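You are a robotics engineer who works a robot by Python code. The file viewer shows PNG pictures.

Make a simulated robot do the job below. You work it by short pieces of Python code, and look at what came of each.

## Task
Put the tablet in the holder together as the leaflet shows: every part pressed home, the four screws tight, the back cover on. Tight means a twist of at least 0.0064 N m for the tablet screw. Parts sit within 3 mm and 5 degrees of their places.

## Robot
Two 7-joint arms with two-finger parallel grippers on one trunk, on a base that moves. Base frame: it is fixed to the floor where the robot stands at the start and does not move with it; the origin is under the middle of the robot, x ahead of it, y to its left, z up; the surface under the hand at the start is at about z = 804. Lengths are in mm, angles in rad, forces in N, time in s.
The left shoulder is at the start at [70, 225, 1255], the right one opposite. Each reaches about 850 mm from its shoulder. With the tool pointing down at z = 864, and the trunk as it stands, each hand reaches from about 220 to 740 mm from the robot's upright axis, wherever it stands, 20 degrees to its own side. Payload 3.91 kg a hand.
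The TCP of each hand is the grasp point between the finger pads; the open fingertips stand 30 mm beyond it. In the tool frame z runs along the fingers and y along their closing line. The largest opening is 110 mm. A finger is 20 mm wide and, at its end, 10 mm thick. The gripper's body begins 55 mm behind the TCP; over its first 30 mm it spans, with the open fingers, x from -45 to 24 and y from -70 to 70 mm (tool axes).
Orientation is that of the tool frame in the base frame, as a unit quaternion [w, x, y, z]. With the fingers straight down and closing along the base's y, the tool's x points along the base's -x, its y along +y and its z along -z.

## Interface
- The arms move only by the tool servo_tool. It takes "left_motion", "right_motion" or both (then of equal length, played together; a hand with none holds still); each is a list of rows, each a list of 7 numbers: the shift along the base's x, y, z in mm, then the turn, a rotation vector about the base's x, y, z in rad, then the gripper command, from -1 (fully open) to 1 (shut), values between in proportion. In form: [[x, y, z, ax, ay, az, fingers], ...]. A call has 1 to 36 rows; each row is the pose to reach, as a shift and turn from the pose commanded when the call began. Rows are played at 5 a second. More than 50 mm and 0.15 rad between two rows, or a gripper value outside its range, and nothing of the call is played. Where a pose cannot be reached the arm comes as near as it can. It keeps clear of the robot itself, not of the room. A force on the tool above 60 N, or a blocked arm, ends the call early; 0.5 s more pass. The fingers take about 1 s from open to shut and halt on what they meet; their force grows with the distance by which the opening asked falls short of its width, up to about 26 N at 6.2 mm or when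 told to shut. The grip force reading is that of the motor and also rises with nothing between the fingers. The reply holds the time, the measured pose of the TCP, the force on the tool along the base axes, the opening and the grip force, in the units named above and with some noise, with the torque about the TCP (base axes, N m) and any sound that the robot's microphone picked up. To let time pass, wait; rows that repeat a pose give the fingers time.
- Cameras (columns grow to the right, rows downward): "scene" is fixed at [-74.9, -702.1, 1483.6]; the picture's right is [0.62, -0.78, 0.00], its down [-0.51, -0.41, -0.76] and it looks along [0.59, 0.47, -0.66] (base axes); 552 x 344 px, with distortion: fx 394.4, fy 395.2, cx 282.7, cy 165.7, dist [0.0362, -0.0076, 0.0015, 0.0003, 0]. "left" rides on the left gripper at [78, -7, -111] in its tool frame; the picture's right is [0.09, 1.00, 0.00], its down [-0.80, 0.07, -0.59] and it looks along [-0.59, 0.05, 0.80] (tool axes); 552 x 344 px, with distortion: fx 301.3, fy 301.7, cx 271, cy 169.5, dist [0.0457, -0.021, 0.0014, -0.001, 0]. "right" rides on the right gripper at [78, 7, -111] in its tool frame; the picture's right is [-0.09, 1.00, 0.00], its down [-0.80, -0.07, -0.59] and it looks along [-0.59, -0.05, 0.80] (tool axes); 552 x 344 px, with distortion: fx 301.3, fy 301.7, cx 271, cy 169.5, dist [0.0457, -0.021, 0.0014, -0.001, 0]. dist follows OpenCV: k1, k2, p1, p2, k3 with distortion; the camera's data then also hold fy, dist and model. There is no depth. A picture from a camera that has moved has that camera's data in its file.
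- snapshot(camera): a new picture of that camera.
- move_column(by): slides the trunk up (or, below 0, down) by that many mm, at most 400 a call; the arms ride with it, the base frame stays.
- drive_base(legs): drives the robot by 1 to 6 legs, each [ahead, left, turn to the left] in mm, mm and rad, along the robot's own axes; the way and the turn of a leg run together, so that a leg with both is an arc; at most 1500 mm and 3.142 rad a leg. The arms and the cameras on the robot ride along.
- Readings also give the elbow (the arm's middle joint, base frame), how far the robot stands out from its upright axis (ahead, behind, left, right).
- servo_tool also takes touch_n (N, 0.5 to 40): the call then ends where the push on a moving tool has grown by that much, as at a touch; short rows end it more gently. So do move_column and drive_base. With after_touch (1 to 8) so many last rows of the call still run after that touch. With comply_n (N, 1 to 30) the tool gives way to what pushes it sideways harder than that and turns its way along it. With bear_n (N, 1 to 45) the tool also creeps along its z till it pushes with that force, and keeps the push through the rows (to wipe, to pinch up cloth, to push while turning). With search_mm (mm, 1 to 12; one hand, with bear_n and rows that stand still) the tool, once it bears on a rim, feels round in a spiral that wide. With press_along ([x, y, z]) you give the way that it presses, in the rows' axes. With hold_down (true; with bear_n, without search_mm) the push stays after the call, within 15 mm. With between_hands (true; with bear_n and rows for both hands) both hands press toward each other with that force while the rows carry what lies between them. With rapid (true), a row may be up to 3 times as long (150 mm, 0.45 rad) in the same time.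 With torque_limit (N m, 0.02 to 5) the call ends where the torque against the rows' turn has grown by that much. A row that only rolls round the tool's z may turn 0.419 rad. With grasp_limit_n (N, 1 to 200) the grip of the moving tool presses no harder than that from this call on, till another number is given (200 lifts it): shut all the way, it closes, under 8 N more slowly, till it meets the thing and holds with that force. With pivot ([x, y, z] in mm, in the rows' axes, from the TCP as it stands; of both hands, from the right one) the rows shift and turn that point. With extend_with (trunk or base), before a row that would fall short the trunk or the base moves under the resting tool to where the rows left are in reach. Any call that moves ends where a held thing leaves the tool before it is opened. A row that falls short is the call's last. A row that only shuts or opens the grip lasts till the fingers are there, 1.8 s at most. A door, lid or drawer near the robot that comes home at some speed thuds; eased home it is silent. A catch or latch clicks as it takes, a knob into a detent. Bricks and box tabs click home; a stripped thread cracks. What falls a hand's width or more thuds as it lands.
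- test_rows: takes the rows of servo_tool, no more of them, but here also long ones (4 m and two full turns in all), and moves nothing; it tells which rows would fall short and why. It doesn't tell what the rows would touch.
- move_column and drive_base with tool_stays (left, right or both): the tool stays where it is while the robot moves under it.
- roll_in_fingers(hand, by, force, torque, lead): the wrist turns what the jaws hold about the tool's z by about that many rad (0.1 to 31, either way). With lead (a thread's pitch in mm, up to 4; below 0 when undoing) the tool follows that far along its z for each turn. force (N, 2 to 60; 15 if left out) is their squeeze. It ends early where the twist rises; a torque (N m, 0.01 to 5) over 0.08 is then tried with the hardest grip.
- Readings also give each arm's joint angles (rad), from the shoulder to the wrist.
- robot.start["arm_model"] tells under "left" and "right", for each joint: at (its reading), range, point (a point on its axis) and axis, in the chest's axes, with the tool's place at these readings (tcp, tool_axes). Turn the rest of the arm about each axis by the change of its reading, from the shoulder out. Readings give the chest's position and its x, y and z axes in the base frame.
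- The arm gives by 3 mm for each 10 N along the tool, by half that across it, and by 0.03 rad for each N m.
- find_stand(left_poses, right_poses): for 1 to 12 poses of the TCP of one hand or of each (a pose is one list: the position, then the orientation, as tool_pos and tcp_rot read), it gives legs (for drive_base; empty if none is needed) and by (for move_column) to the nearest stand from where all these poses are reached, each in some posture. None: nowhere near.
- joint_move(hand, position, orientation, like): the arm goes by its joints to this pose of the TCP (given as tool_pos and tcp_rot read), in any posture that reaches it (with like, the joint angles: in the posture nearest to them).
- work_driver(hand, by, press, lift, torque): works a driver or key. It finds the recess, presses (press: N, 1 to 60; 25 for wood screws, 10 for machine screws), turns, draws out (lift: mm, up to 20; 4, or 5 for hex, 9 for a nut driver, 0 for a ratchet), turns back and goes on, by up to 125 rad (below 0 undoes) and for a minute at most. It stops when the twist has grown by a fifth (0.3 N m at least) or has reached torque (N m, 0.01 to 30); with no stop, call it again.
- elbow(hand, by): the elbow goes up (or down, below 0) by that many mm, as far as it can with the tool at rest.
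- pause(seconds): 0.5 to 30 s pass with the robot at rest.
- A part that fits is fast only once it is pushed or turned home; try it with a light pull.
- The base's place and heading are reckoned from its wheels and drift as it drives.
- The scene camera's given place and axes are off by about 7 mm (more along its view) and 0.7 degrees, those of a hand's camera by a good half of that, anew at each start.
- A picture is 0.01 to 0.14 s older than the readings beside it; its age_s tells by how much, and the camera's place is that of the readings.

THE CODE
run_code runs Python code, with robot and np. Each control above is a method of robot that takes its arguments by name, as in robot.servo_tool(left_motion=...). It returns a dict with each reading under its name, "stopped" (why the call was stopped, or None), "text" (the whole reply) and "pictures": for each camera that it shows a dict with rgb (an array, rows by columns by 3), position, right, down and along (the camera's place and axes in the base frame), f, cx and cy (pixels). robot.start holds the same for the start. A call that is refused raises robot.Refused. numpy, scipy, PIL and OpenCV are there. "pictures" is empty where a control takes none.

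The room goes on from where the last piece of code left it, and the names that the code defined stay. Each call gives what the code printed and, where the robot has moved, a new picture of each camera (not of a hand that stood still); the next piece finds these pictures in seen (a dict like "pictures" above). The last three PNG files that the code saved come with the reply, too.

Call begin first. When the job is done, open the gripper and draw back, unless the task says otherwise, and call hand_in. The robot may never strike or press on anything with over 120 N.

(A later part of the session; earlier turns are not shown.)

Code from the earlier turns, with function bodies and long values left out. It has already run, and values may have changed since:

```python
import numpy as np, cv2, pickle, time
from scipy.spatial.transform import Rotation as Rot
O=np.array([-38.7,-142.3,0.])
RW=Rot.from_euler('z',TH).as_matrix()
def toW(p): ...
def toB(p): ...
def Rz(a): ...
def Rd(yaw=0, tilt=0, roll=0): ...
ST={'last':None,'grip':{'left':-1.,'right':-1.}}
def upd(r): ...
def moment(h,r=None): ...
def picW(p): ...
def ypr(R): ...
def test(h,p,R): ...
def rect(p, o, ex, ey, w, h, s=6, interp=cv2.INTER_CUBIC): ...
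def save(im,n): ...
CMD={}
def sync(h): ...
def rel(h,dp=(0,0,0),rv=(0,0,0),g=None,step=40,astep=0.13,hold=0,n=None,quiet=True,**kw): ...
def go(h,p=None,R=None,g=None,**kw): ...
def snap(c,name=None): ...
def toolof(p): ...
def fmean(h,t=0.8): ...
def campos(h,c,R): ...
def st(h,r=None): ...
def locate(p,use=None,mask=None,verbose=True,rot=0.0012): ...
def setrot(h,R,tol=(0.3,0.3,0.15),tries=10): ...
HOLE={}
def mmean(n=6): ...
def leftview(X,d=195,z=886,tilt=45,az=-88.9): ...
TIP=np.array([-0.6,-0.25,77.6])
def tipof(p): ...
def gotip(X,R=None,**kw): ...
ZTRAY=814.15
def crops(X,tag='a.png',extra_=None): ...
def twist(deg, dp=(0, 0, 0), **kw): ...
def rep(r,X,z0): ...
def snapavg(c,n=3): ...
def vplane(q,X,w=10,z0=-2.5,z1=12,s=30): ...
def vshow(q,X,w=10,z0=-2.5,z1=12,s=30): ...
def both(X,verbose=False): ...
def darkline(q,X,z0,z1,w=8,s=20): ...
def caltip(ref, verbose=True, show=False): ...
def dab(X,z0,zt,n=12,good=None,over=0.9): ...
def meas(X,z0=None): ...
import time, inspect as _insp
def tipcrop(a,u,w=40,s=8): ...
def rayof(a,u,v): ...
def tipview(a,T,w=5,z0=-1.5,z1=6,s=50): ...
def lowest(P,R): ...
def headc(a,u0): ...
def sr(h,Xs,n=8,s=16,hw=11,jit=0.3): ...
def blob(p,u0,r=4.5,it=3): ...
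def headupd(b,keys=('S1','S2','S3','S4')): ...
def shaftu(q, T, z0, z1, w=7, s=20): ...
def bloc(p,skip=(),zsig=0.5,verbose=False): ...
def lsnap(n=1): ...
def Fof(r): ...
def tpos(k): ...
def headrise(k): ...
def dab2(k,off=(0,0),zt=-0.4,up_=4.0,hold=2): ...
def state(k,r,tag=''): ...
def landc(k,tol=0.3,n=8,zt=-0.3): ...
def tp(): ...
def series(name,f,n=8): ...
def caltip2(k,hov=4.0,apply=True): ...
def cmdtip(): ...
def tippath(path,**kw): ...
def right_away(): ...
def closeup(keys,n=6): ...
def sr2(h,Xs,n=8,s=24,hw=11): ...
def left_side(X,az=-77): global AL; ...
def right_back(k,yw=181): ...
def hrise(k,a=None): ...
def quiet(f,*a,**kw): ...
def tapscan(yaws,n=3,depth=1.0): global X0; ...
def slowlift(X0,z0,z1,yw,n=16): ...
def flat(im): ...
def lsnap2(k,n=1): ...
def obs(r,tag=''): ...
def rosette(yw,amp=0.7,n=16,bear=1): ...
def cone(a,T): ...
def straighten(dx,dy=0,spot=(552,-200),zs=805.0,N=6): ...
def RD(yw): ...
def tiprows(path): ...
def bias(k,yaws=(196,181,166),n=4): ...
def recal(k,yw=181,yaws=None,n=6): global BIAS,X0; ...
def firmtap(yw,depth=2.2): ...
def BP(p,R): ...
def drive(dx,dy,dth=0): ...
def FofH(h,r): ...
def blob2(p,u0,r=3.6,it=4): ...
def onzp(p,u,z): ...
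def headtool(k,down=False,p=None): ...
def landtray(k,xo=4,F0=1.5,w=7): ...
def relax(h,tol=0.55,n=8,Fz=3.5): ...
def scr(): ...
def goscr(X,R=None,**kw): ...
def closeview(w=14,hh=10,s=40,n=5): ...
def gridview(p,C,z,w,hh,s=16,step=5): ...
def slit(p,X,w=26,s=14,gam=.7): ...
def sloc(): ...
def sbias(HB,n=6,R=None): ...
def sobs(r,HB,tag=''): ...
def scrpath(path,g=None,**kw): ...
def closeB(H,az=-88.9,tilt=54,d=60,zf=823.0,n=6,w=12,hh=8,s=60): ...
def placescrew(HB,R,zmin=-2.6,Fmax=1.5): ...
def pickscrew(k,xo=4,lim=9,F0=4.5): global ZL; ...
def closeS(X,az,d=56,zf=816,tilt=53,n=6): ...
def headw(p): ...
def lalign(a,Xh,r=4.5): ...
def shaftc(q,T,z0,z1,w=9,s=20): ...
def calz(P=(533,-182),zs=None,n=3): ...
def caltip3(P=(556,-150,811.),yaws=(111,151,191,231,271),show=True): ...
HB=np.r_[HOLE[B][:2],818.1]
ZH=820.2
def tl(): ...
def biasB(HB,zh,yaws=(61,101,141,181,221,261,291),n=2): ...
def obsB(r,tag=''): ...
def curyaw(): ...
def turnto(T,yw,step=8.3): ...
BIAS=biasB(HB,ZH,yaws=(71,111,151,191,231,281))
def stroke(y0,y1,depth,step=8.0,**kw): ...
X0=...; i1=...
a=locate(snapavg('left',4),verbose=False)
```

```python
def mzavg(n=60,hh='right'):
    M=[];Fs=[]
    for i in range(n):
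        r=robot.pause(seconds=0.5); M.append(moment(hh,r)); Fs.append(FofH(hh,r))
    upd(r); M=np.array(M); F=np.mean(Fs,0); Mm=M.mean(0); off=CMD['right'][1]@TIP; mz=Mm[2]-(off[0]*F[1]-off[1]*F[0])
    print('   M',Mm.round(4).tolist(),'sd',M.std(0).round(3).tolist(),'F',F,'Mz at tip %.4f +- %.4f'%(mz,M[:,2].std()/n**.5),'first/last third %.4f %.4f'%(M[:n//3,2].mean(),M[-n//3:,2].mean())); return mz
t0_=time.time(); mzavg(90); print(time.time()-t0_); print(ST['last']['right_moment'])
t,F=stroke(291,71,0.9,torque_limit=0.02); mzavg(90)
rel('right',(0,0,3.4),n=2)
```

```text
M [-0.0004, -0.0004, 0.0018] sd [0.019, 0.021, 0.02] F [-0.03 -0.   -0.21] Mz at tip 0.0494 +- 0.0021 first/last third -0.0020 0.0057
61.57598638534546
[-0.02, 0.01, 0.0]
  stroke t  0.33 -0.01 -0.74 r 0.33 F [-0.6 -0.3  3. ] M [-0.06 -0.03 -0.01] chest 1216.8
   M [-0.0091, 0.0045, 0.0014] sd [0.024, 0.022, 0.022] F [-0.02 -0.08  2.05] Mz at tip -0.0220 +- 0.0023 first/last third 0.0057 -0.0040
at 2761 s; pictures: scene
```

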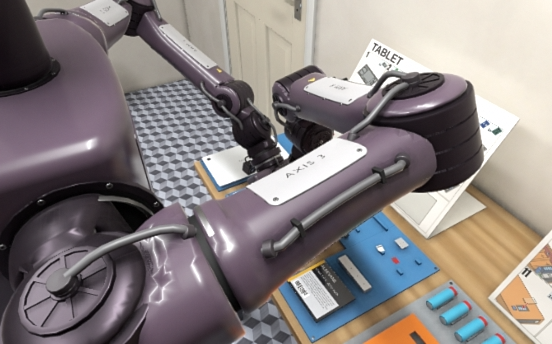

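```python
def mzavg(n=60,hh='right',f=None):
    M=[];Fs=[]
    for i in range(n):
        r=f() if f else robot.pause(seconds=0.5); M.append(moment(hh,r)); Fs.append(FofH(hh,r))
    upd(r); M=np.array(M); F=np.mean(Fs,0); Mm=M.mean(0); off=CMD['right'][1]@TIP/1000; mz=Mm[2]-(off[0]*F[1]-off[1]*F[0])
    print('   F',F,'Mz at tip %.4f +- %.4f'%(mz,M[:,2].std()/n**.5),'halves %.4f %.4f'%(M[:n//2,2].mean(),M[n//2:,2].mean())); return mz
for nm,f in (('snap',lambda: robot.snapshot(camera='right')),('pause',lambda: robot.pause(seconds=0.5))):
    t0_=time.time(); rs=[f() for i in range(5)]; print(nm,(time.time()-t0_)/5,[r.get('right_moment') for r in rs],[r.get('t') for r in rs])
for i in range(3):
    t,F=stroke(291,71,0.9,torque_limit=0.02); X0=X0-np.r_[0.2*t[:2],0.12*(3-F[2])]
    stp=ST['last']['stopped']; rel('right',(0,0,3.4),n=2)
    if np.hypot(*t[:2])>1.3 or stp: break
rel('right',(0,0,3),n=2,hold=1); a=locate(snapavg('left',4),verbose=False); save(vshow(a,HB,w=10,z0=-2,z1=12,s=30),'a.png')
```

```text
snap 0.9617510318756104 [None, None, None, None, None] [None, None, None, None, None]
pause 0.6219418525695801 [[-0.01, -0.02, 0.03], [-0.03, -0.01, -0.01], [-0.02, 0.0, 0.03], [-0.02, -0.01, 0.02], [0.01, -0.03, -0.01]] [2761.4, 2761.9, 2762.4, 2762.9, 2763.5]
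  stroke t -0.26 -0.49 -0.89 r 0.56 F [ 0.4 -0.5  2.6] M [ 0.    0.02 -0.01] chest 1216.6
  stroke t -0.12  0.08 -1.02 r 0.14 F [-0.2 -0.3  2.7] M [ 0.01 -0.01  0.  ] chest 1215.1
  stroke t -0.25  0.15 -1.14 r 0.29 F [-0.4 -0.1  0.2] M [-0.05 -0.01 -0.01] chest 1217.3
at 2803 s; pictures: scene, a.png
```

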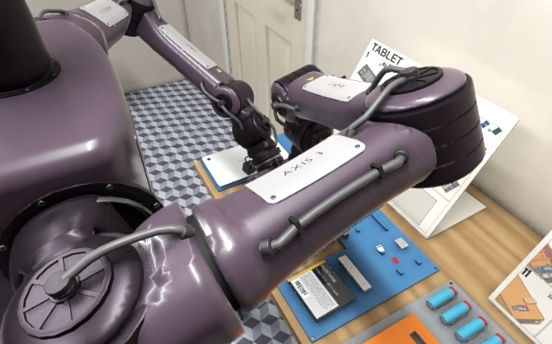

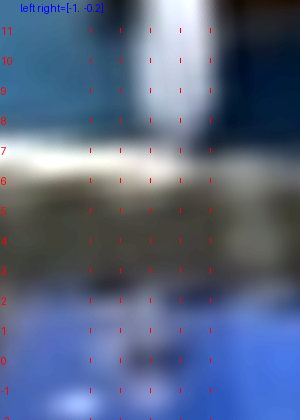

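```python
def tl(n=1): return tipof(quiet(locate,snapavg('right',n),verbose=False))
def slowstroke(y0,y1,depth,step=4.0,**kw):
    turnto(X0+[0,0,1.5],y0)
    n=int(np.ceil(abs(y0-y1)/step)); ys=np.linspace(y0,y1,n+1)[1:]
    path=[(X0+[0,0,z],y0) for z in (0.6,-0.3*depth,-depth)]+[(X0+[0,0,-depth],y) for y in ys]; path+=[path[-1]]*2
    r=tippath(path,**kw); return obsB(r,'slow')
X0[2]-=0.2
for i in range(4):
    t,F=slowstroke(271,171,0.9,torque_limit=0.02); X0=X0-np.r_[0.2*t[:2],0.1*(2.7-F[2])]
    stp=ST['last']['stopped']; mzavg(36); rel('right',(0,0,2.4),n=2)
    if np.hypot(*t[:2])>1.3 or stp: break
```

```text
slow t  0.02 -0.48 -0.97 r 0.48 F [-0.7 -0.1  2.2] M [-0.01  0.06  0.01] chest 1215.7
   F [-0.24 -0.06  2.31] Mz at tip -0.0001 +- 0.0034 halves -0.0022 0.0017
  slow t -0.42 -0.42 -0.94 r 0.60 F [-0.2 -0.   2. ] M [-0.02  0.01  0.  ] chest 1219.8
   F [-0.25  0.04  2.08] Mz at tip -0.0083 +- 0.0035 halves -0.0094 -0.0072
  slow t -0.05 -0.58 -0.78 r 0.59 F [-0.6  0.3  2.1] M [-0.03  0.05  0.  ] chest 1217.7
   F [-0.31  0.04  2.04] Mz at tip -0.0014 +- 0.0042 halves -0.0094 0.0067
  slow t -0.15 -0.33 -0.82 r 0.37 F [0.3 0.5 1.9] M [-0.    0.03 -0.03] chest 1216.2
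   F [-0.08  0.36  2.07] Mz at tip -0.0061 +- 0.0028 halves -0.0050 -0.0061
at 2927 s; pictures: scene, right
```

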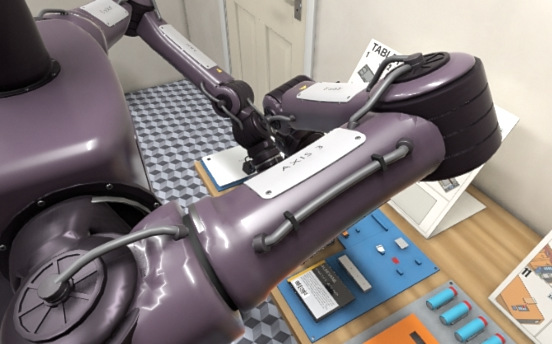

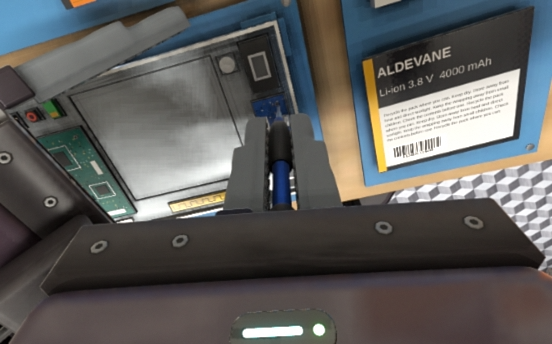

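```python
rel('right',(0,0,40)); gotip(np.array([500,-360,960.]),Rd(181)); h='left'
def closeB(H,az=-88.9,tilt=54,d=60,zf=823.0,n=6,jit=1):
    h='left'; R=Rd(az,tilt); u=Rz(az)[:,0]; c=np.array([H[0],H[1],850.])-u*d; P=campos(h,c,R); P[2]+=zf-lowest(P,R)
    go(h,CMD[h][0]*[1,1,0]+[0,0,max(CMD[h][0][2],890)]); go(h,P+[0,0,35],R,g=1,grasp_limit_n=200); go(h,P+[0,0,10],R); go(h,P,R,touch_n=3,hold=1)
    out=[]
    for j in range(jit):
        if j: rel(h,(0.7*(-1)**j,0.5*(-1)**(j//2),0))
        out.append(quiet(locate,snapavg(h,n),verbose=False))
    a=out[0]; X_=np.r_[H[:2],818.1]; v=X_-a['position']; print('  cam',a['position'],'elev',np.degrees(np.arcsin(-v[2]/np.linalg.norm(v))).round(1))
    rel(h,(0,0,30)); return a if jit==1 else out
As=closeB(HB,d=63,n=2,jit=4)
def mview(As,X,**kw): return np.mean([vshow(a,X,**kw) for a in As],0).astype(np.uint8)
save(mview(As,HB,w=14,z0=-3,z1=5,s=60),'a.png')
```

```text
cam [478.18 -27.71 849.01] elev 26.3
at 2936 s; pictures: scene, right, left, a.png
```

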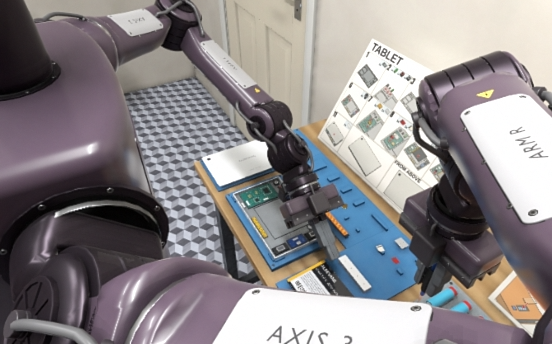

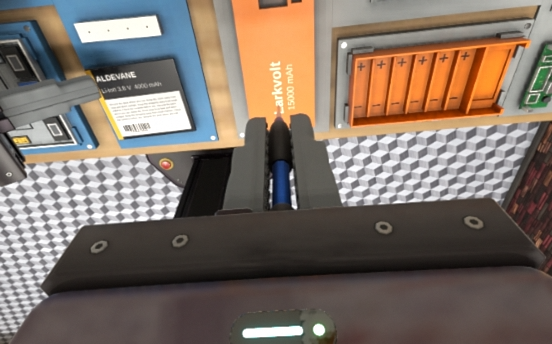

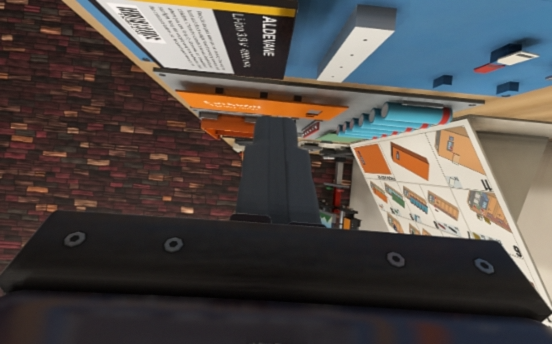

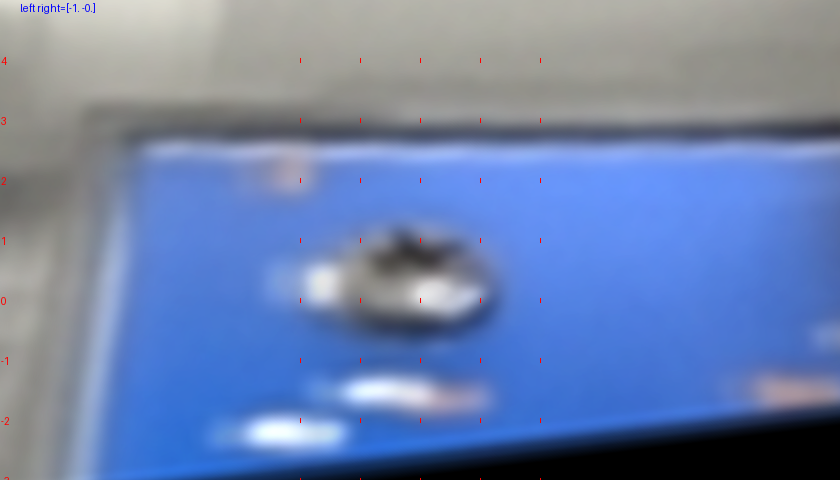

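```python
go('left',(500,0,930),Rd(-80,48),g=-1); h='right'
XT=np.array([532,-182,ZTRAY])-BIAS
gotip(XT+[0,0,40],RD(231)); gotip(XT+[0,0,2],RD(231),hold=1)
r=tippath([(XT+[0,0,z],231) for z in (1,0,-1,-2,-3,-3.3,-3.3,-3.3)]); print(Fof(r)); mzavg(30)
r=tippath([(XT+[0,0,-3.3],231-3*i) for i in range(1,11)]+[(XT+[0,0,-3.3],201)]*2,torque_limit=0.02); print('cw',Fof(r)); mzavg(50)
Z=cmdtip(); y=curyaw()
r=tippath([(Z,y+3*i) for i in range(1,11)]+[(Z,y+30)]*2,torque_limit=0.02); print('ccw',Fof(r)); mzavg(50)
rel('right',(0,0,10),n=4)
```

```text
[-0.46 -1.36  6.63]
   F [-0.34 -0.36  7.7 ] Mz at tip -0.0014 +- 0.0037 halves 0.0033 -0.0060
STOP stopped in row 2 (right hand): the torque grew by the amount asked; the commanded pose is now the measured one
   >> stopped in row 2 (right hand): the torque grew by the amount asked; the commanded pose is now the measured one
cw [-0.43  1.01 -0.2 ]
   F [ 0.01 -0.01 -0.21] Mz at tip 0.0042 +- 0.0023 halves 0.0036 0.0048
ccw [ 0.19 -0.81  0.07]
   F [ 0.01 -0.02 -0.17] Mz at tip -0.0034 +- 0.0026 halves -0.0056 -0.0012
at 3014 s; pictures: scene, right, left
```

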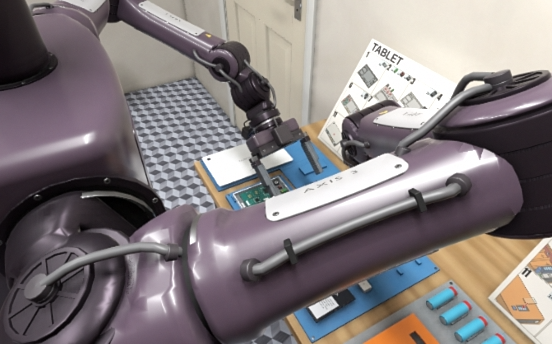

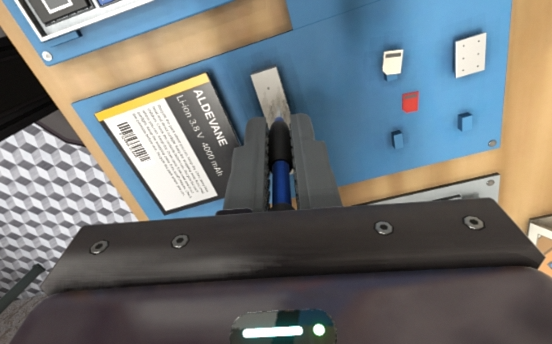

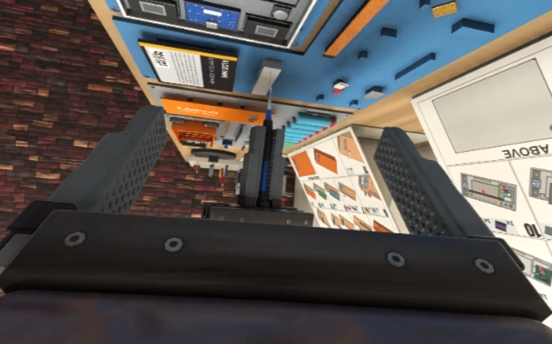

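```python
def settouch(XY,zs,Fw,yw):
    sync('right'); turnto(np.r_[XY,zs+3],yw); z=zs+3
    for i in range(16):
        F=fmean('right',0.6)[2]
        if abs(F-Fw)<0.7: break
        dz=-0.7 if F<0.5 else np.clip((F-Fw)*0.3,-1,1); dz=dz if abs(dz)>0.55 else 0.55*np.sign(dz)
        rel('right',(0,0,dz),hold=1)
    return F
res=[]
for Fw in (2.5,3.5,4.5,5.5):
    F=settouch((532,-182),ZTRAY,Fw,241); Z=cmdtip()
    r=tippath([(Z,241-3*i) for i in range(1,16)]+[(Z,196)]*2,torque_limit=0.02); print('>>> F before %.1f'%F,'after',Fof(r),'stopped',r['stopped'])
    if not r['stopped']: mzavg(50)
    rel('right',(0,0,4),n=2)
```

```text
>>> F before 2.0 after [ 0.35 -0.56  1.56] stopped None
   F [0.04 0.1  1.98] Mz at tip 0.0005 +- 0.0031 halves -0.0016 0.0028
>>> F before 4.2 after [0.82 0.45 3.43] stopped None
   F [0.15 0.05 3.61] Mz at tip 0.0042 +- 0.0028 halves -0.0004 0.0088
>>> F before 4.7 after [0.45 0.08 3.87] stopped None
   F [0.11 0.09 3.95] Mz at tip -0.0025 +- 0.0025 halves -0.0036 -0.0012
STOP stopped in row 2 (right hand): the torque grew by the amount asked; the commanded pose is now the measured one
   >> stopped in row 2 (right hand): the torque grew by the amount asked; the commanded pose is now the measured one
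>>> F before 6.2 after [-0.88  0.28 -0.5 ] stopped stopped in row 2 (right hand): the torque grew by the amount asked; the commanded pose is now the measured one
at 3155 s; pictures: scene, right
```

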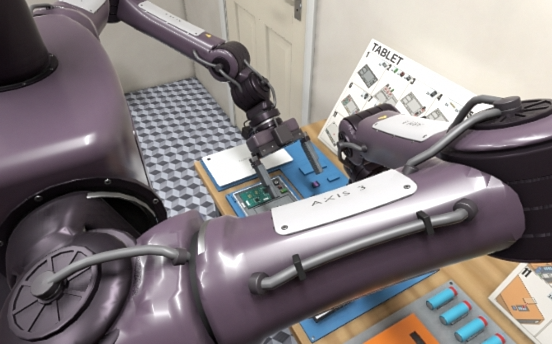

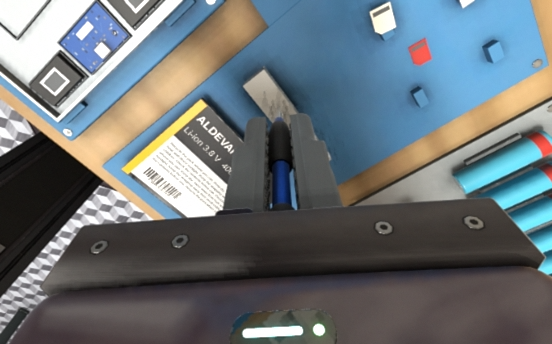

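```python
def tripforce(XY,zs,levels=(3.2,4.0,4.8,5.6,6.5,8)):
    for Fw in levels:
        F=quiet(settouch,XY,zs,Fw,241); F=fmean('right',1.0)[2]+0.2; Z=cmdtip()
        r=quiet(tippath,[(Z,241-8*i) for i in range(1,6)]+[(Z,201)]*2,torque_limit=0.02); print('   F before %.1f'%F,'after %.1f'%(Fof(r)[2]+.2),'stopped',r['stopped'])
        rel('right',(0,0,4),n=2)
        if r['stopped']: break
    sync('right'); rel('right',(0,0,14))
print('tray'); tripforce((532,-182),ZTRAY)
gotip(np.array([470,-40,835.])); print('bay'); tripforce((470,-40),815.3)
gotip(np.array([455,-83,835.])); print('blue board'); tripforce((455,-83),818.1)
```

```text
tray
   F before 4.1 after 4.6 stopped None
   F before 4.7 after 4.5 stopped None
   F before 4.6 after 3.9 stopped None
   F before 6.3 after -0.3 stopped stopped in row 2 (right hand): the torque grew by the amount asked; the commanded pose is now the measured one
bay
   F before 3.1 after 1.0 stopped stopped in row 2 (right hand): the torque grew by the amount asked; the commanded pose is now the measured one
blue board
   F before 4.4 after 1.9 stopped None
   F before 4.3 after 0.7 stopped stopped in row 3 (right hand): the torque grew by the amount asked; the commanded pose is now the measured one
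at 3261 s; pictures: scene, right
```

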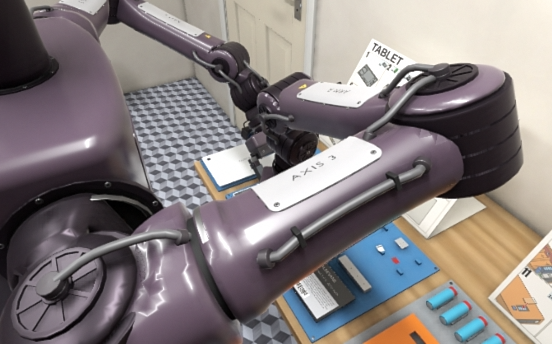

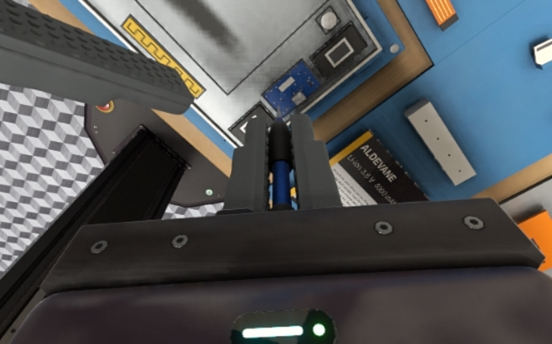

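```python
rel('right',(0,0,10)); gotip(np.array([533,-182,835.]),RD(231))
P,R=leftview(np.array([556,-150,811]),d=190,z=886,tilt=45,az=-80); go('left',P+[0,0,15],R); go('left',P,R,touch_n=4,hold=1)
calz(); caltip3()
```

```text
[ 533.83 -182.81  814.57] [0.5  0.22 1.54]
   [ 533.83 -182.79  814.61] [ 0.75 -0.49  4.08]
  TIP [-4.8  -0.2  76.33]
  yaw 111 left 0.41 (38) right -2.73 (1) T-cmd [ 0.06 -0.36  0.14]
  yaw 151 left 0.37 (32) right 1.07 (1) T-cmd [-0.6  -1.08 -0.2 ]
  yaw 191 left 1.05 (46) right 1.37 (4) T-cmd [ 1.06 -0.46  1.03]
  yaw 231 left 0.42 (40) right -0.17 (5) T-cmd [-0.26 -0.09  1.66]
  yaw 271 left -0.19 (18) right -0.11 (9) T-cmd [-0.3  -0.21  1.  ]
  dTIP [-0.88  0.2 ] left offset -0.0954250201456107 res [-0.15  0.34 -0.27  0.03  0.05]
  TIP [-5.68 -0.   76.33]
at 3288 s; pictures: scene, right, left, a.png
```

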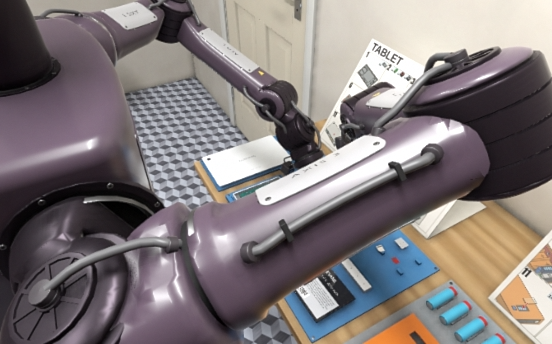

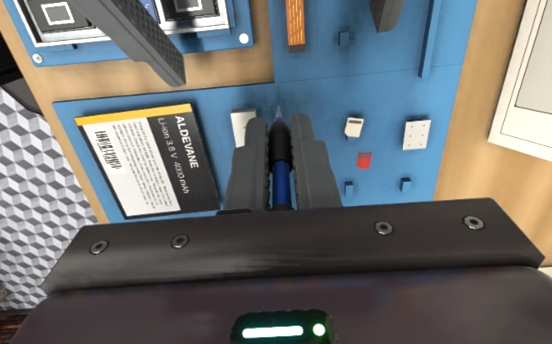

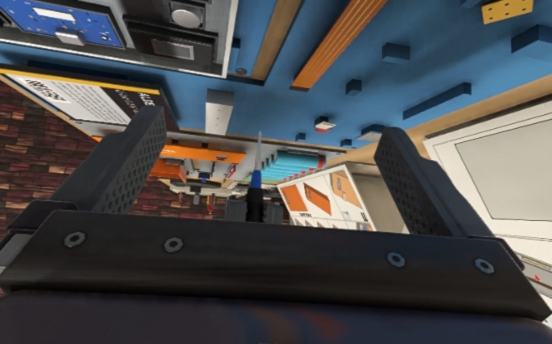

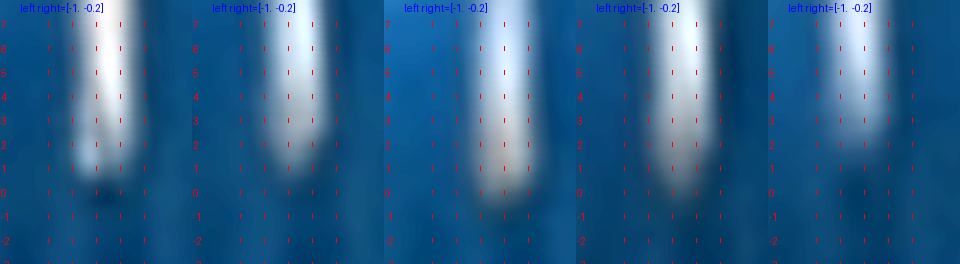

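```python
TIP[1]=-0.12
def tipcheck(HB,zh,yw=190,gain=0.8,n=2):
    turnto(np.r_[HB[:2],zh+16],yw); a0=quiet(locate,snapavg('left',2),verbose=False); D=[]; ims=[]
    for i in range(n):
        gotip(np.r_[HB[:2],zh+2.5+i%2],RD(yw),hold=1); T=tl(); a=quiet(locate,snapavg('left',2),verbose=False)
        i0,ex=vplane(a0,T,8,1.0,7.0,20); i1,_=vplane(a,T,8,1.0,7.0,20); dd=np.linalg.norm(i1.astype(float)-i0,axis=2); g=dd.mean(0); u=(np.arange(len(g))+.5)/20-4
        base=np.percentile(g,25); w=np.clip((g-base-0.25*(g.max()-base))/(0.35*(g.max()-base)),0,1); uc=(u*w).sum()/w.sum(); D.append(uc/(CMD['right'][1].T@ex)[0]); ims+=[vshow(a,T,w=8,z0=-5,z1=9,s=20)]
        print('   shaft %.2f width %.1f contrast %.0f'%(uc,w.sum()/20,g.max()-base))
    TIP[0]+=gain*np.mean(D); print('  TIP',TIP); return np.hstack(ims)
P,R=leftview(HB,d=180,z=880,tilt=48,az=-80); go('left',P+[0,0,20],R); go('left',P,R,touch_n=4,hold=1)
gotip(np.r_[HB[:2],840],RD(231)); im=tipcheck(HB,819.); save(im,'a.png')
BIAS=biasB(HB,819.,yaws=(111,151,191,231,281)); X0=np.r_[HB[:2],818.8]-BIAS
for i in range(2):
    t,F=stroke(281,101,0.85,step=6,torque_limit=0.02); X0=X0-np.r_[0.2*t[:2],0.15*(2.6-F[2])]
    stp=ST['last']['stopped']; print(fmean('right',1)); rel('right',(0,0,3.4),n=2)
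    if np.hypot(*t[:2])>1.3 or stp: break
```

```text
shaft 0.26 width 2.2 contrast 67
   shaft 0.20 width 2.2 contrast 89
  TIP [-5.87 -0.12 76.33]
  bias [ 0.17 -1.41  0.99] [0.38 0.35 0.59] 10
[[ 0.41  0.11  0.44  0.34 -0.45]
 [-1.51 -1.71 -1.68 -1.03 -1.1 ]
 [ 0.35  1.45  1.61  0.8   0.75]]
  stroke t -0.50  0.00 -1.67 r 0.50 F [0.  0.8 2.4] M [ 0.07 -0.03  0.01] chest 1220.5
[-0.2   0.64  2.3 ]
  stroke t -0.37  0.28 -1.75 r 0.47 F [-0.5  0.5  1.8] M [0.03 0.02 0.05] chest 1220.8
[-0.41  0.61  2.35]
at 3336 s; pictures: scene, right, left, a.png
```

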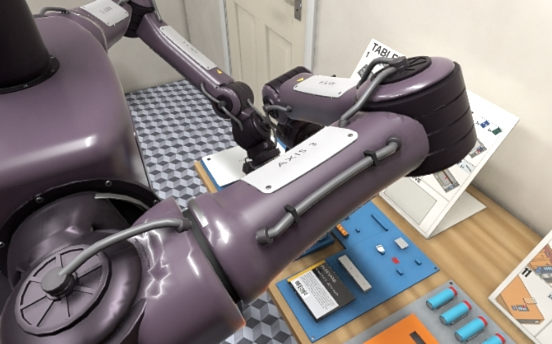

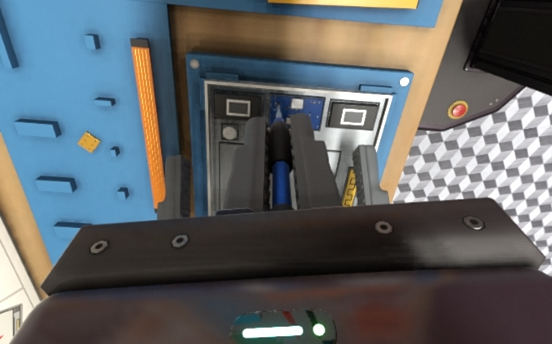

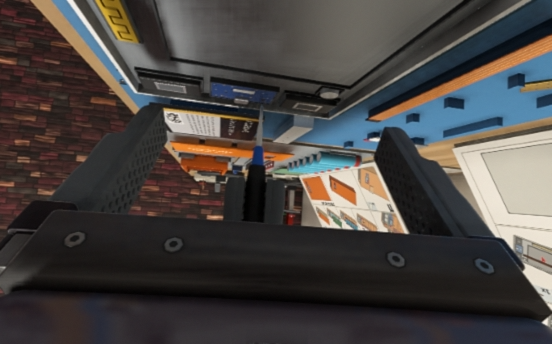

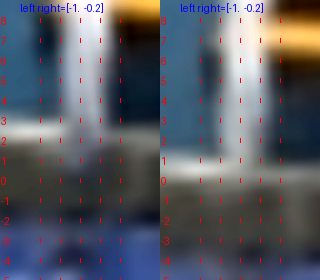

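```python
def headview(HB,az=-88.9,d=58,zf=822.5,jit=5):
    As=closeB(HB,az=az,d=d,n=2,jit=jit,zf=zf); s=60; ims=[]
    for a in As: ims.append(rect(a,np.array([HB[0]+4,HB[1]-4,818.9]),np.array([-1.,0,0]),np.array([0,1.,0]),8,8,s).astype(np.float32))
    ref_=ims[0].mean(2); out=[]
    for im in ims:
        M=np.eye(2,3,dtype=np.float32)
        try: cv2.findTransformECC(cv2.GaussianBlur(ref_,(0,0),6),cv2.GaussianBlur(im.mean(2),(0,0),6),M,cv2.MOTION_TRANSLATION)
        except Exception as e: print('ecc failed')
        out.append(cv2.warpAffine(im,M,(8*s,8*s),flags=cv2.INTER_LINEAR|cv2.WARP_INVERSE_MAP,borderMode=cv2.BORDER_REPLICATE))
    m=np.mean(out,0)[...,0]; m=np.minimum(m,np.percentile(m[150:330,150:330],75)); m=m+0.8*(m-cv2.GaussianBlur(m,(0,0),(12))); lo,hi=np.percentile(m[120:360,120:360],[0.2,99])
    return np.repeat((np.clip((m-lo)/(hi-lo),0,1)*255).astype(np.uint8)[...,None],3,2)[60:420,60:420]
def away():
    rel('right',(0,0,40)); turnto(cmdtip(),181); gotip(np.array([520,HB[1]-250,960.]),RD(181))
def lside(HB,az=-80,g=-1):
    P,R=leftview(HB,d=180,z=880,tilt=48,az=az); go('left',P+[0,0,20],R,g=g); go('left',P,R,touch_n=4,hold=1)
def back(): gotip(np.r_[HB[:2],860],RD(181)); gotip(np.r_[HB[:2],826],RD(181))
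def bearstroke(y0,y1,N,step=6.0,**kw):
    turnto(X0+[0,0,2.0],y0); r=tippath([(X0+[0,0,0.1],y0)]*2); Z=cmdtip()
    n=int(np.ceil(abs(y0-y1)/step)); ys=np.linspace(y0,y1,n+1)[1:]
    path=[(Z,y0)]*3+[(Z,y) for y in ys]; path+=[path[-1]]*2
    r=tippath(path,bear_n=N,press_along=[0,0,-1],**kw); return obsB(r,'bear')
away(); i0=headview(HB); lside(HB); back()
BIAS=biasB(HB,819.,yaws=(151,191,231)); X0=np.r_[HB[:2],818.5]-BIAS
t,F=bearstroke(241,141,3,torque_limit=0.02); print(fmean('right',1))
away(); i1=headview(HB); save(np.hstack([i0,i1]),'a.png')
```

```text
cam [477.44 -32.24 845.55] elev 25.3
  bias [ 0.12 -0.43  1.12] [0.27 0.32 0.36] 6
[[ 0.23  0.15 -0.03]
 [-0.58 -0.16 -0.56]
 [ 1.23  1.45  0.68]]
  bear t -0.33 -0.40 -1.58 r 0.52 F [ 0.1 -0.1  3.7] M [-0.02  0.06  0.02] chest 1218.3
[-0.56 -0.5   2.35]
  cam [477.87 -32.01 845.68] elev 25.3
at 3382 s; pictures: scene, right, left, a.png
```

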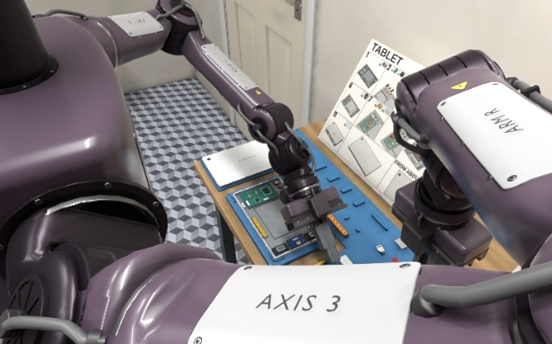

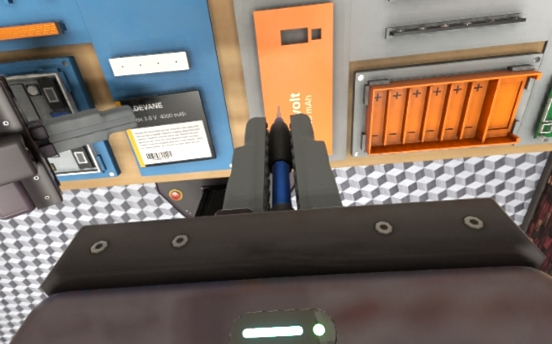

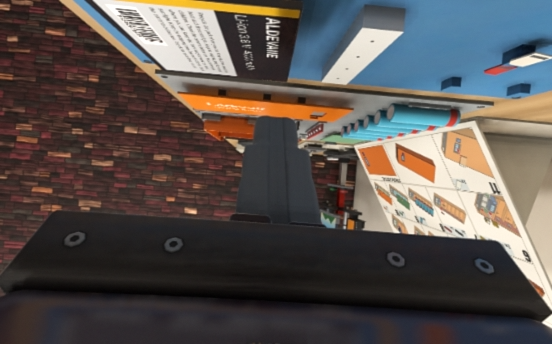

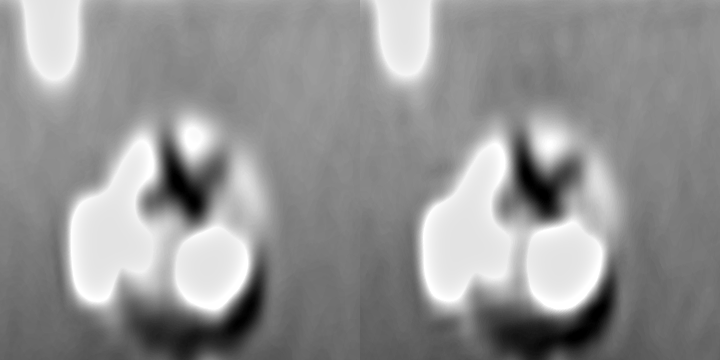

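```python
go('left',(500,-20,960),Rd(-80,48),g=-1); gotip(np.array([500,-300,940.]),RD(181))
r=drive(0,215)
for kk in ('B1','B2','B3'):
    for yw in (101,191,281):
        R=RD(yw); print(kk,yw,quiet(test,'right',np.r_[HOLE[kk][:2],819]-R@TIP,R)['text'][:150])
st('left'); st('right'); p=locate(snap('right'),verbose=True); p=locate(snap('left'),verbose=True)
```

```text
[56.4, -92.7, -0.392] [68.53 82.51  0.  ]
B1 101 every row is in reach
B1 191 every row is in reach
B1 281 every row is in reach
B2 101 every row is in reach
B2 191 every row is in reach
B2 281 every row is in reach
B3 101 every row is in reach
B3 191 every row is in reach
B3 281 every row is in reach
left t 3386.9 p [494.3 194.8 958.9] ypr [-80.1  48.3  -0.4] F [-1.1 -0.1  0.6] M [-0.01 -0.   -0.02] w 109.7 gf 0.1 q5,7 -0.546 1.117
right t 3386.9 p [ 495.   -84.  1015.7] ypr [-179.1   -6.1    0.2] F [ 0.2 -0.6 -0.1] M [ 0.04  0.02 -0.01] w 11.1 gf 25.6 q5,7 -1.143 -0.23
  locate nx,ny 84 106 med 0.111 e [ 0.63  0.21 -0.54] [ 0.    0.06 -0.05] tcp [ 496.13  -85.54 1015.77] vs cmd [ 1.13 -1.5   0.07]
  locate nx,ny 141 25 med 0.11 e [ 2.61 -1.54 -0.22] [ 0.   -0.19 -0.09] tcp [497.06 193.62 958.14] vs cmd [ 2.73 -1.16 -0.76]
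at 3387 s; pictures: scene, right, left
```

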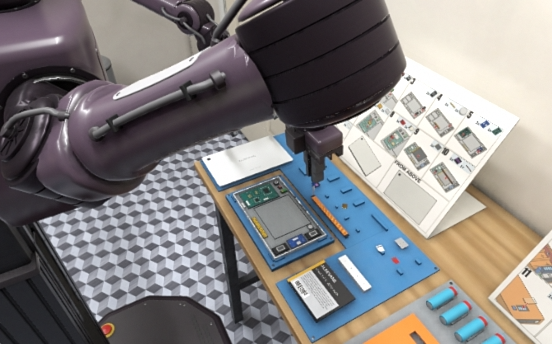

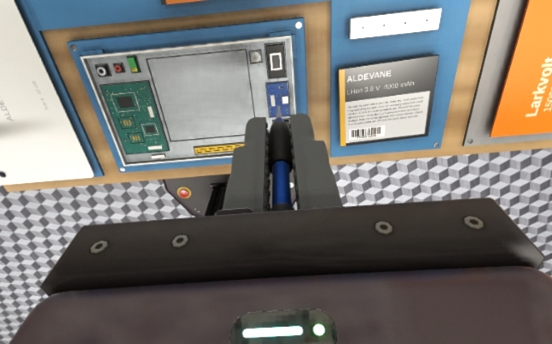

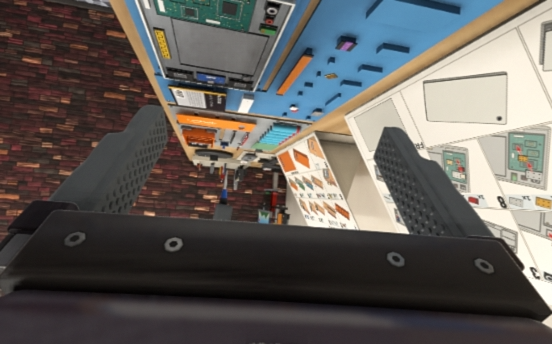

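```python
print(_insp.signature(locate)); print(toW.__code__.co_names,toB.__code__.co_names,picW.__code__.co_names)
gotip(np.array([490,10,860.]),RD(181),hold=1); b=snapavg('right',3); a=snapavg('left',3)
def rotp(p,deg,c=np.array([464,2,816.])):
    q=dict(p); M=Rz(deg); q['position']=c+M@(p['position']-c)
    for kk in ('right','down','along'): q[kk]=M@np.array(p[kk])
    return q
for dg in (-0.6,-0.4,-0.2,0,0.2,0.4):
    print(dg); locate(rotp(b,dg),verbose=True); locate(rotp(a,dg),verbose=True)
```

```text
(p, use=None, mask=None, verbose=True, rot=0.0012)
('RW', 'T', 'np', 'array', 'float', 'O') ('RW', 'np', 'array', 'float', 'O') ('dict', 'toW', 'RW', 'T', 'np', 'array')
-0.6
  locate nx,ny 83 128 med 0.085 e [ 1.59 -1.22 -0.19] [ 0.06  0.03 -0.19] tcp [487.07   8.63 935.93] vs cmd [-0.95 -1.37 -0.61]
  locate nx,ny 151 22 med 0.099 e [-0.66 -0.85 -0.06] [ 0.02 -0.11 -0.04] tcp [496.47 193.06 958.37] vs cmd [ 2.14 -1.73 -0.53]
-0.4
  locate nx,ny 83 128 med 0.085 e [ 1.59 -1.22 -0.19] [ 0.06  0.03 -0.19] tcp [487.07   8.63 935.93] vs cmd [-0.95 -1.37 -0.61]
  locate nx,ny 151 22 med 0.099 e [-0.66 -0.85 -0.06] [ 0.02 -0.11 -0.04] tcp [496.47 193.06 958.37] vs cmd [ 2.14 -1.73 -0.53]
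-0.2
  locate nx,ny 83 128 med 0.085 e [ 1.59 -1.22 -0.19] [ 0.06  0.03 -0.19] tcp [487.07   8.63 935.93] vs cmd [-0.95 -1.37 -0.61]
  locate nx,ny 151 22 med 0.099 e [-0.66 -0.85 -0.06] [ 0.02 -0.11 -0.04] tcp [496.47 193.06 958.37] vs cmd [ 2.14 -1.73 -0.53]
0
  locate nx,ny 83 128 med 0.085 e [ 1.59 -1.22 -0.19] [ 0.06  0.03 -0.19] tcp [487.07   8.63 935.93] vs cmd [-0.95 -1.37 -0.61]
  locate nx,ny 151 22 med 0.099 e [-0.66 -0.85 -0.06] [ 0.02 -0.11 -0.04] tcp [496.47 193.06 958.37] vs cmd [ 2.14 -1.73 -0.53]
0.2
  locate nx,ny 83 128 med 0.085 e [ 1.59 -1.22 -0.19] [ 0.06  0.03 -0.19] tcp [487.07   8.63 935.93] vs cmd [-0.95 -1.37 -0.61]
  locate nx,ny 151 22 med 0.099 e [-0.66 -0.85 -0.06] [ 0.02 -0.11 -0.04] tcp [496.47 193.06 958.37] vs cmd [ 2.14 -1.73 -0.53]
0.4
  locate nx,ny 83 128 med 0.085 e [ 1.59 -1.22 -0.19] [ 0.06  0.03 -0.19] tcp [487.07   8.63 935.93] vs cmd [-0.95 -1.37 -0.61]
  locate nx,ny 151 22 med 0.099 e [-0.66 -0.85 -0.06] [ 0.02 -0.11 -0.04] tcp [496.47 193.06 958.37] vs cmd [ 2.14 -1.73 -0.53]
at 3388 s; pictures: scene, right
```

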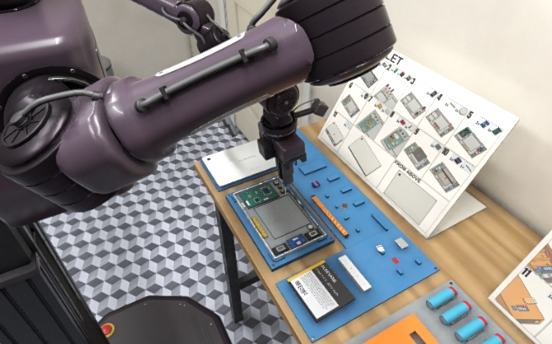

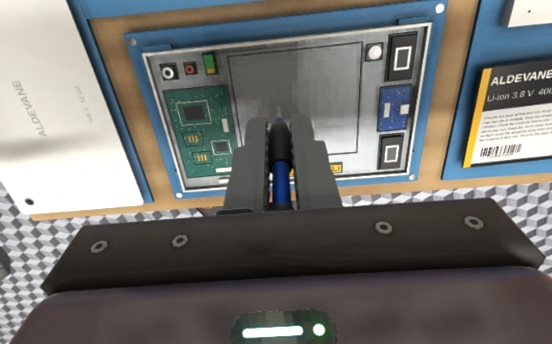

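```python
print(b.keys())
def drift(poses):
    D=[];E=[]
    for P,yw in poses:
        gotip(np.array(P,float),RD(yw),hold=1); b=snapavg('right',2); q=locate(b,verbose=True,rot=0.02); t0,R0=toolof(b); t1,R1=toolof(q)
        D.append(np.degrees(Rot.from_matrix(R1@R0.T).as_rotvec())); E.append(t1-t0)
    print(np.array(D),np.array(E)); return np.mean(D,0),np.mean(E,0)
dr,de=drift([((490,10,850),181),((470,0,850),221),((470,30,850),141),((460,-10,850),181)])
```

```text
dict_keys(['position', 'right', 'down', 'along', 'f', 'cx', 'cy', 'fy', 'dist', 'model', 'age_s', 'rgb', 'cam', 'tool', 'w', 'cmd', 'q', 'raw'])
  locate nx,ny 84 136 med 0.065 e [ 0.85 -1.73  0.42] [ 0.04  0.14 -0.16] tcp [488.4    8.99 926.08] vs cmd [ 0.38 -1.01 -0.45]
  locate nx,ny 141 105 med 0.042 e [ 1.58 -0.4  -0.08] [-0.04  0.02 -0.12] tcp [469.34  -3.44 927.06] vs cmd [ 0.86 -2.17  0.52]
  locate nx,ny 95 62 med 0.022 e [ 1.84 -1.82 -0.23] [ 0.13 -0.05 -0.26] tcp [469.35  28.6  926.54] vs cmd [ 0.87 -2.67  0.  ]
  locate nx,ny 101 144 med 0.052 e [ 0.4  -1.03 -0.32] [ 0.07  0.17 -0.25] tcp [459.25 -13.11 926.35] vs cmd [ 1.23 -3.12 -0.18]
[[ 0.04  0.14 -0.16]
 [-0.04  0.02 -0.12]
 [ 0.13 -0.05 -0.26]
 [ 0.07  0.17 -0.25]] [[ 0.85 -1.73  0.42]
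 [ 1.58 -0.4  -0.08]
 [ 1.84 -1.83 -0.23]
 [ 0.4  -1.04 -0.32]]
at 3395 s; pictures: scene, right
```

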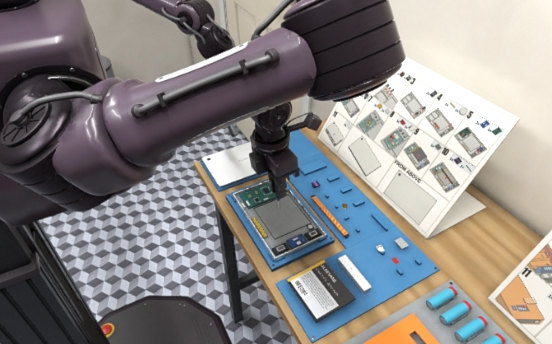

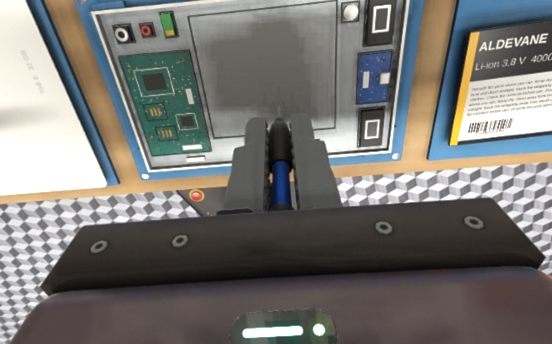

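```python
def refit(deg,e,c=np.array([475,5,0.])):
    global RW,O
    M=Rz(deg); e=np.r_[e[:2],0]; Rn=RW@M.T; O=np.array(O,float)+RW@c-Rn@(c+e); RW=Rn
    for hh in CMD: CMD[hh]=[M@(CMD[hh][0]-c)+c+e,M@CMD[hh][1]]
refit(dr[2],de); sync('right'); sync('left')
B='B2'; HB=np.r_[HOLE[B][:2],818.1]; ZH=820.2
gotip(np.r_[HB[:2],845],RD(181),hold=1); setrot('right',RD(181)); lside(HB); p=locate(snap('left'),verbose=True); p=locate(snap('right'),verbose=True)
im=tipcheck(HB,ZH); save(im,'a.png')
BIAS=biasB(HB,ZH,yaws=(101,141,181,221,261,291)); X0=np.r_[HB[:2],ZH-0.3]-BIAS
```

```text
rot err [ 0.07 -0.06  0.08] tries 9
  locate nx,ny 134 17 med 0.084 e [0.09 0.41 0.88] [ 0.02 -0.12  0.13] tcp [490.69 104.06 865.48] vs cmd [ 0.24  1.21 -0.21]
  locate nx,ny 81 107 med 0.062 e [-0.57  0.83 -1.11] [ 0.04  0.09 -0.12] tcp [487.58  56.11 922.1 ] vs cmd [-0.41  1.77  0.57]
   shaft -0.10 width 2.2 contrast 52
   shaft -0.21 width 2.2 contrast 45
  TIP [-5.74 -0.12 76.33]
  bias [-0.21  1.71  0.5 ] [0.2  0.26 0.36] 12
[[-0.46 -0.33 -0.12 -0.22 -0.25  0.1 ]
 [ 1.38  1.63  1.83  1.89  1.79  1.73]
 [ 0.54  0.64  0.36  0.35  0.42  0.68]]
at 3420 s; pictures: scene, right, left, a.png
```

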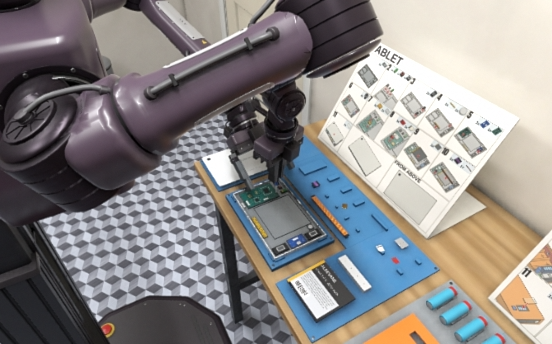

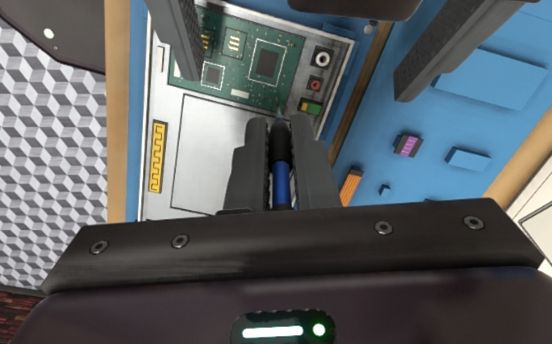

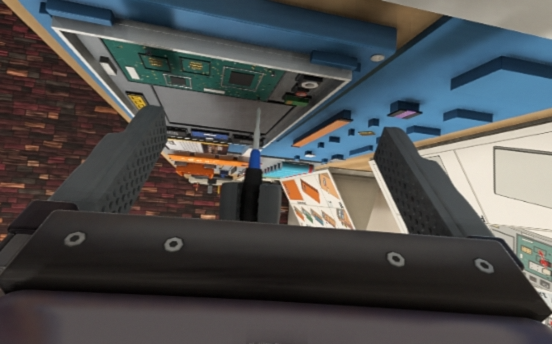

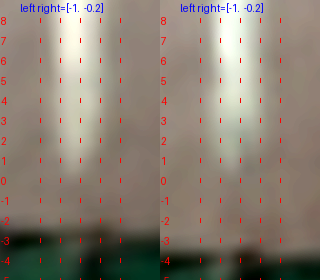

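```python
def bearstroke(y0,y1,N,step=8.0,**kw):
    global X0
    turnto(X0+[0,0,2.0],y0); r=tippath([(X0+[0,0,0.0],y0)]*2); Z=cmdtip()
    n=int(np.ceil(abs(y0-y1)/step)); ys=np.linspace(y0,y1,n+1)[1:]
    path=[(Z,y0)]*3+[(Z,y) for y in ys]; path+=[path[-1]]*2
    r=tippath(path,bear_n=N,press_along=[0,0,-1],**kw); t,F=obsB(r,'bear')
    if not r['stopped']:
        CMD['right'][0]=CMD['right'][0]+[0,0,ZH+t[2]-0.3*F[2]-BIAS[2]-cmdtip()[2]]
        if np.hypot(*t[:2])<1.3: X0=np.r_[X0[:2]-0.2*t[:2],ZH+t[2]-BIAS[2]-0.1]
    rel('right',(0,0,2.6),n=1); return t,F,r['stopped']
for i in range(6):
    t,F,stp=bearstroke(291,101,1.3,torque_limit=0.02)
    if stp or np.hypot(*t[:2])>1.3: break
```

```text
bear t -0.29  0.34 -0.32 r 0.45 F [-0.8  0.3  1. ] M [ 0.03  0.02 -0.02] chest 1217.4
  bear t -0.20 -0.15 -0.47 r 0.25 F [-0.  0.  2.] M [-0.    0.06  0.  ] chest 1217.6
  bear t  0.50 -0.18 -0.56 r 0.53 F [0.1 0.1 1.5] M [ 0.   -0.03  0.  ] chest 1217.9
  bear t -0.78  0.01 -0.80 r 0.78 F [-0.5 -0.   2.1] M [-0.04  0.04  0.05] chest 1216.9
  bear t -0.48  0.28 -0.76 r 0.56 F [0.2 0.2 1.2] M [-0.01  0.03  0.02] chest 1215.7
  bear t  0.53 -0.07 -0.77 r 0.54 F [ 0.7 -0.1  1.2] M [ 0.   -0.01 -0.03] chest 1218.2
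at 3490 s; pictures: scene, right
```

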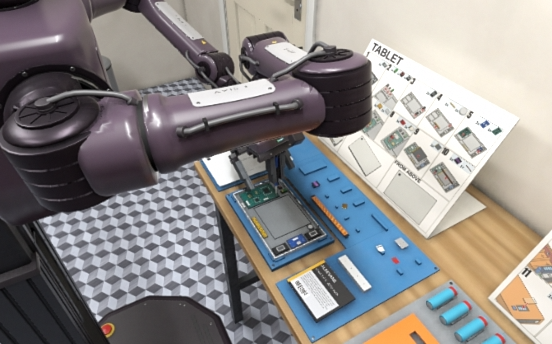

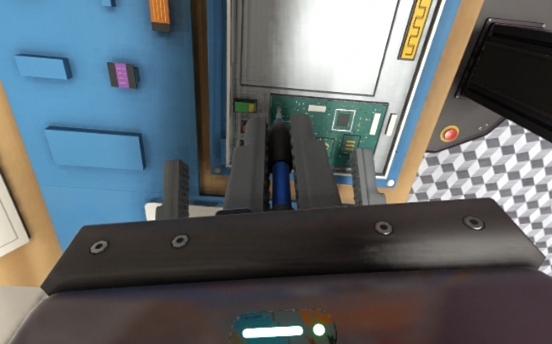

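```python
for i in range(3):
    t,F,stp=bearstroke(291,101,1.3,torque_limit=0.02)
    if stp or np.hypot(*t[:2])>1.3: break
rel('right',(0,0,5),hold=1); a=locate(snapavg('left',4),verbose=False); save(vshow(a,HB,w=10,z0=-2,z1=10,s=30),'a.png')
```

```text
bear t -0.38  0.11 -0.97 r 0.40 F [0.2 0.1 0.9] M [ 0.02 -0.08 -0.02] chest 1216.2
  bear t -0.52 -0.34 -1.02 r 0.62 F [ 0.2 -0.1  1. ] M [ 0.07  0.04 -0.01] chest 1218.9
  bear t -0.44 -0.56 -1.02 r 0.71 F [ 0.3 -0.1  1. ] M [-0.01 -0.    0.05] chest 1217.1
at 3527 s; pictures: scene, right, a.png
```

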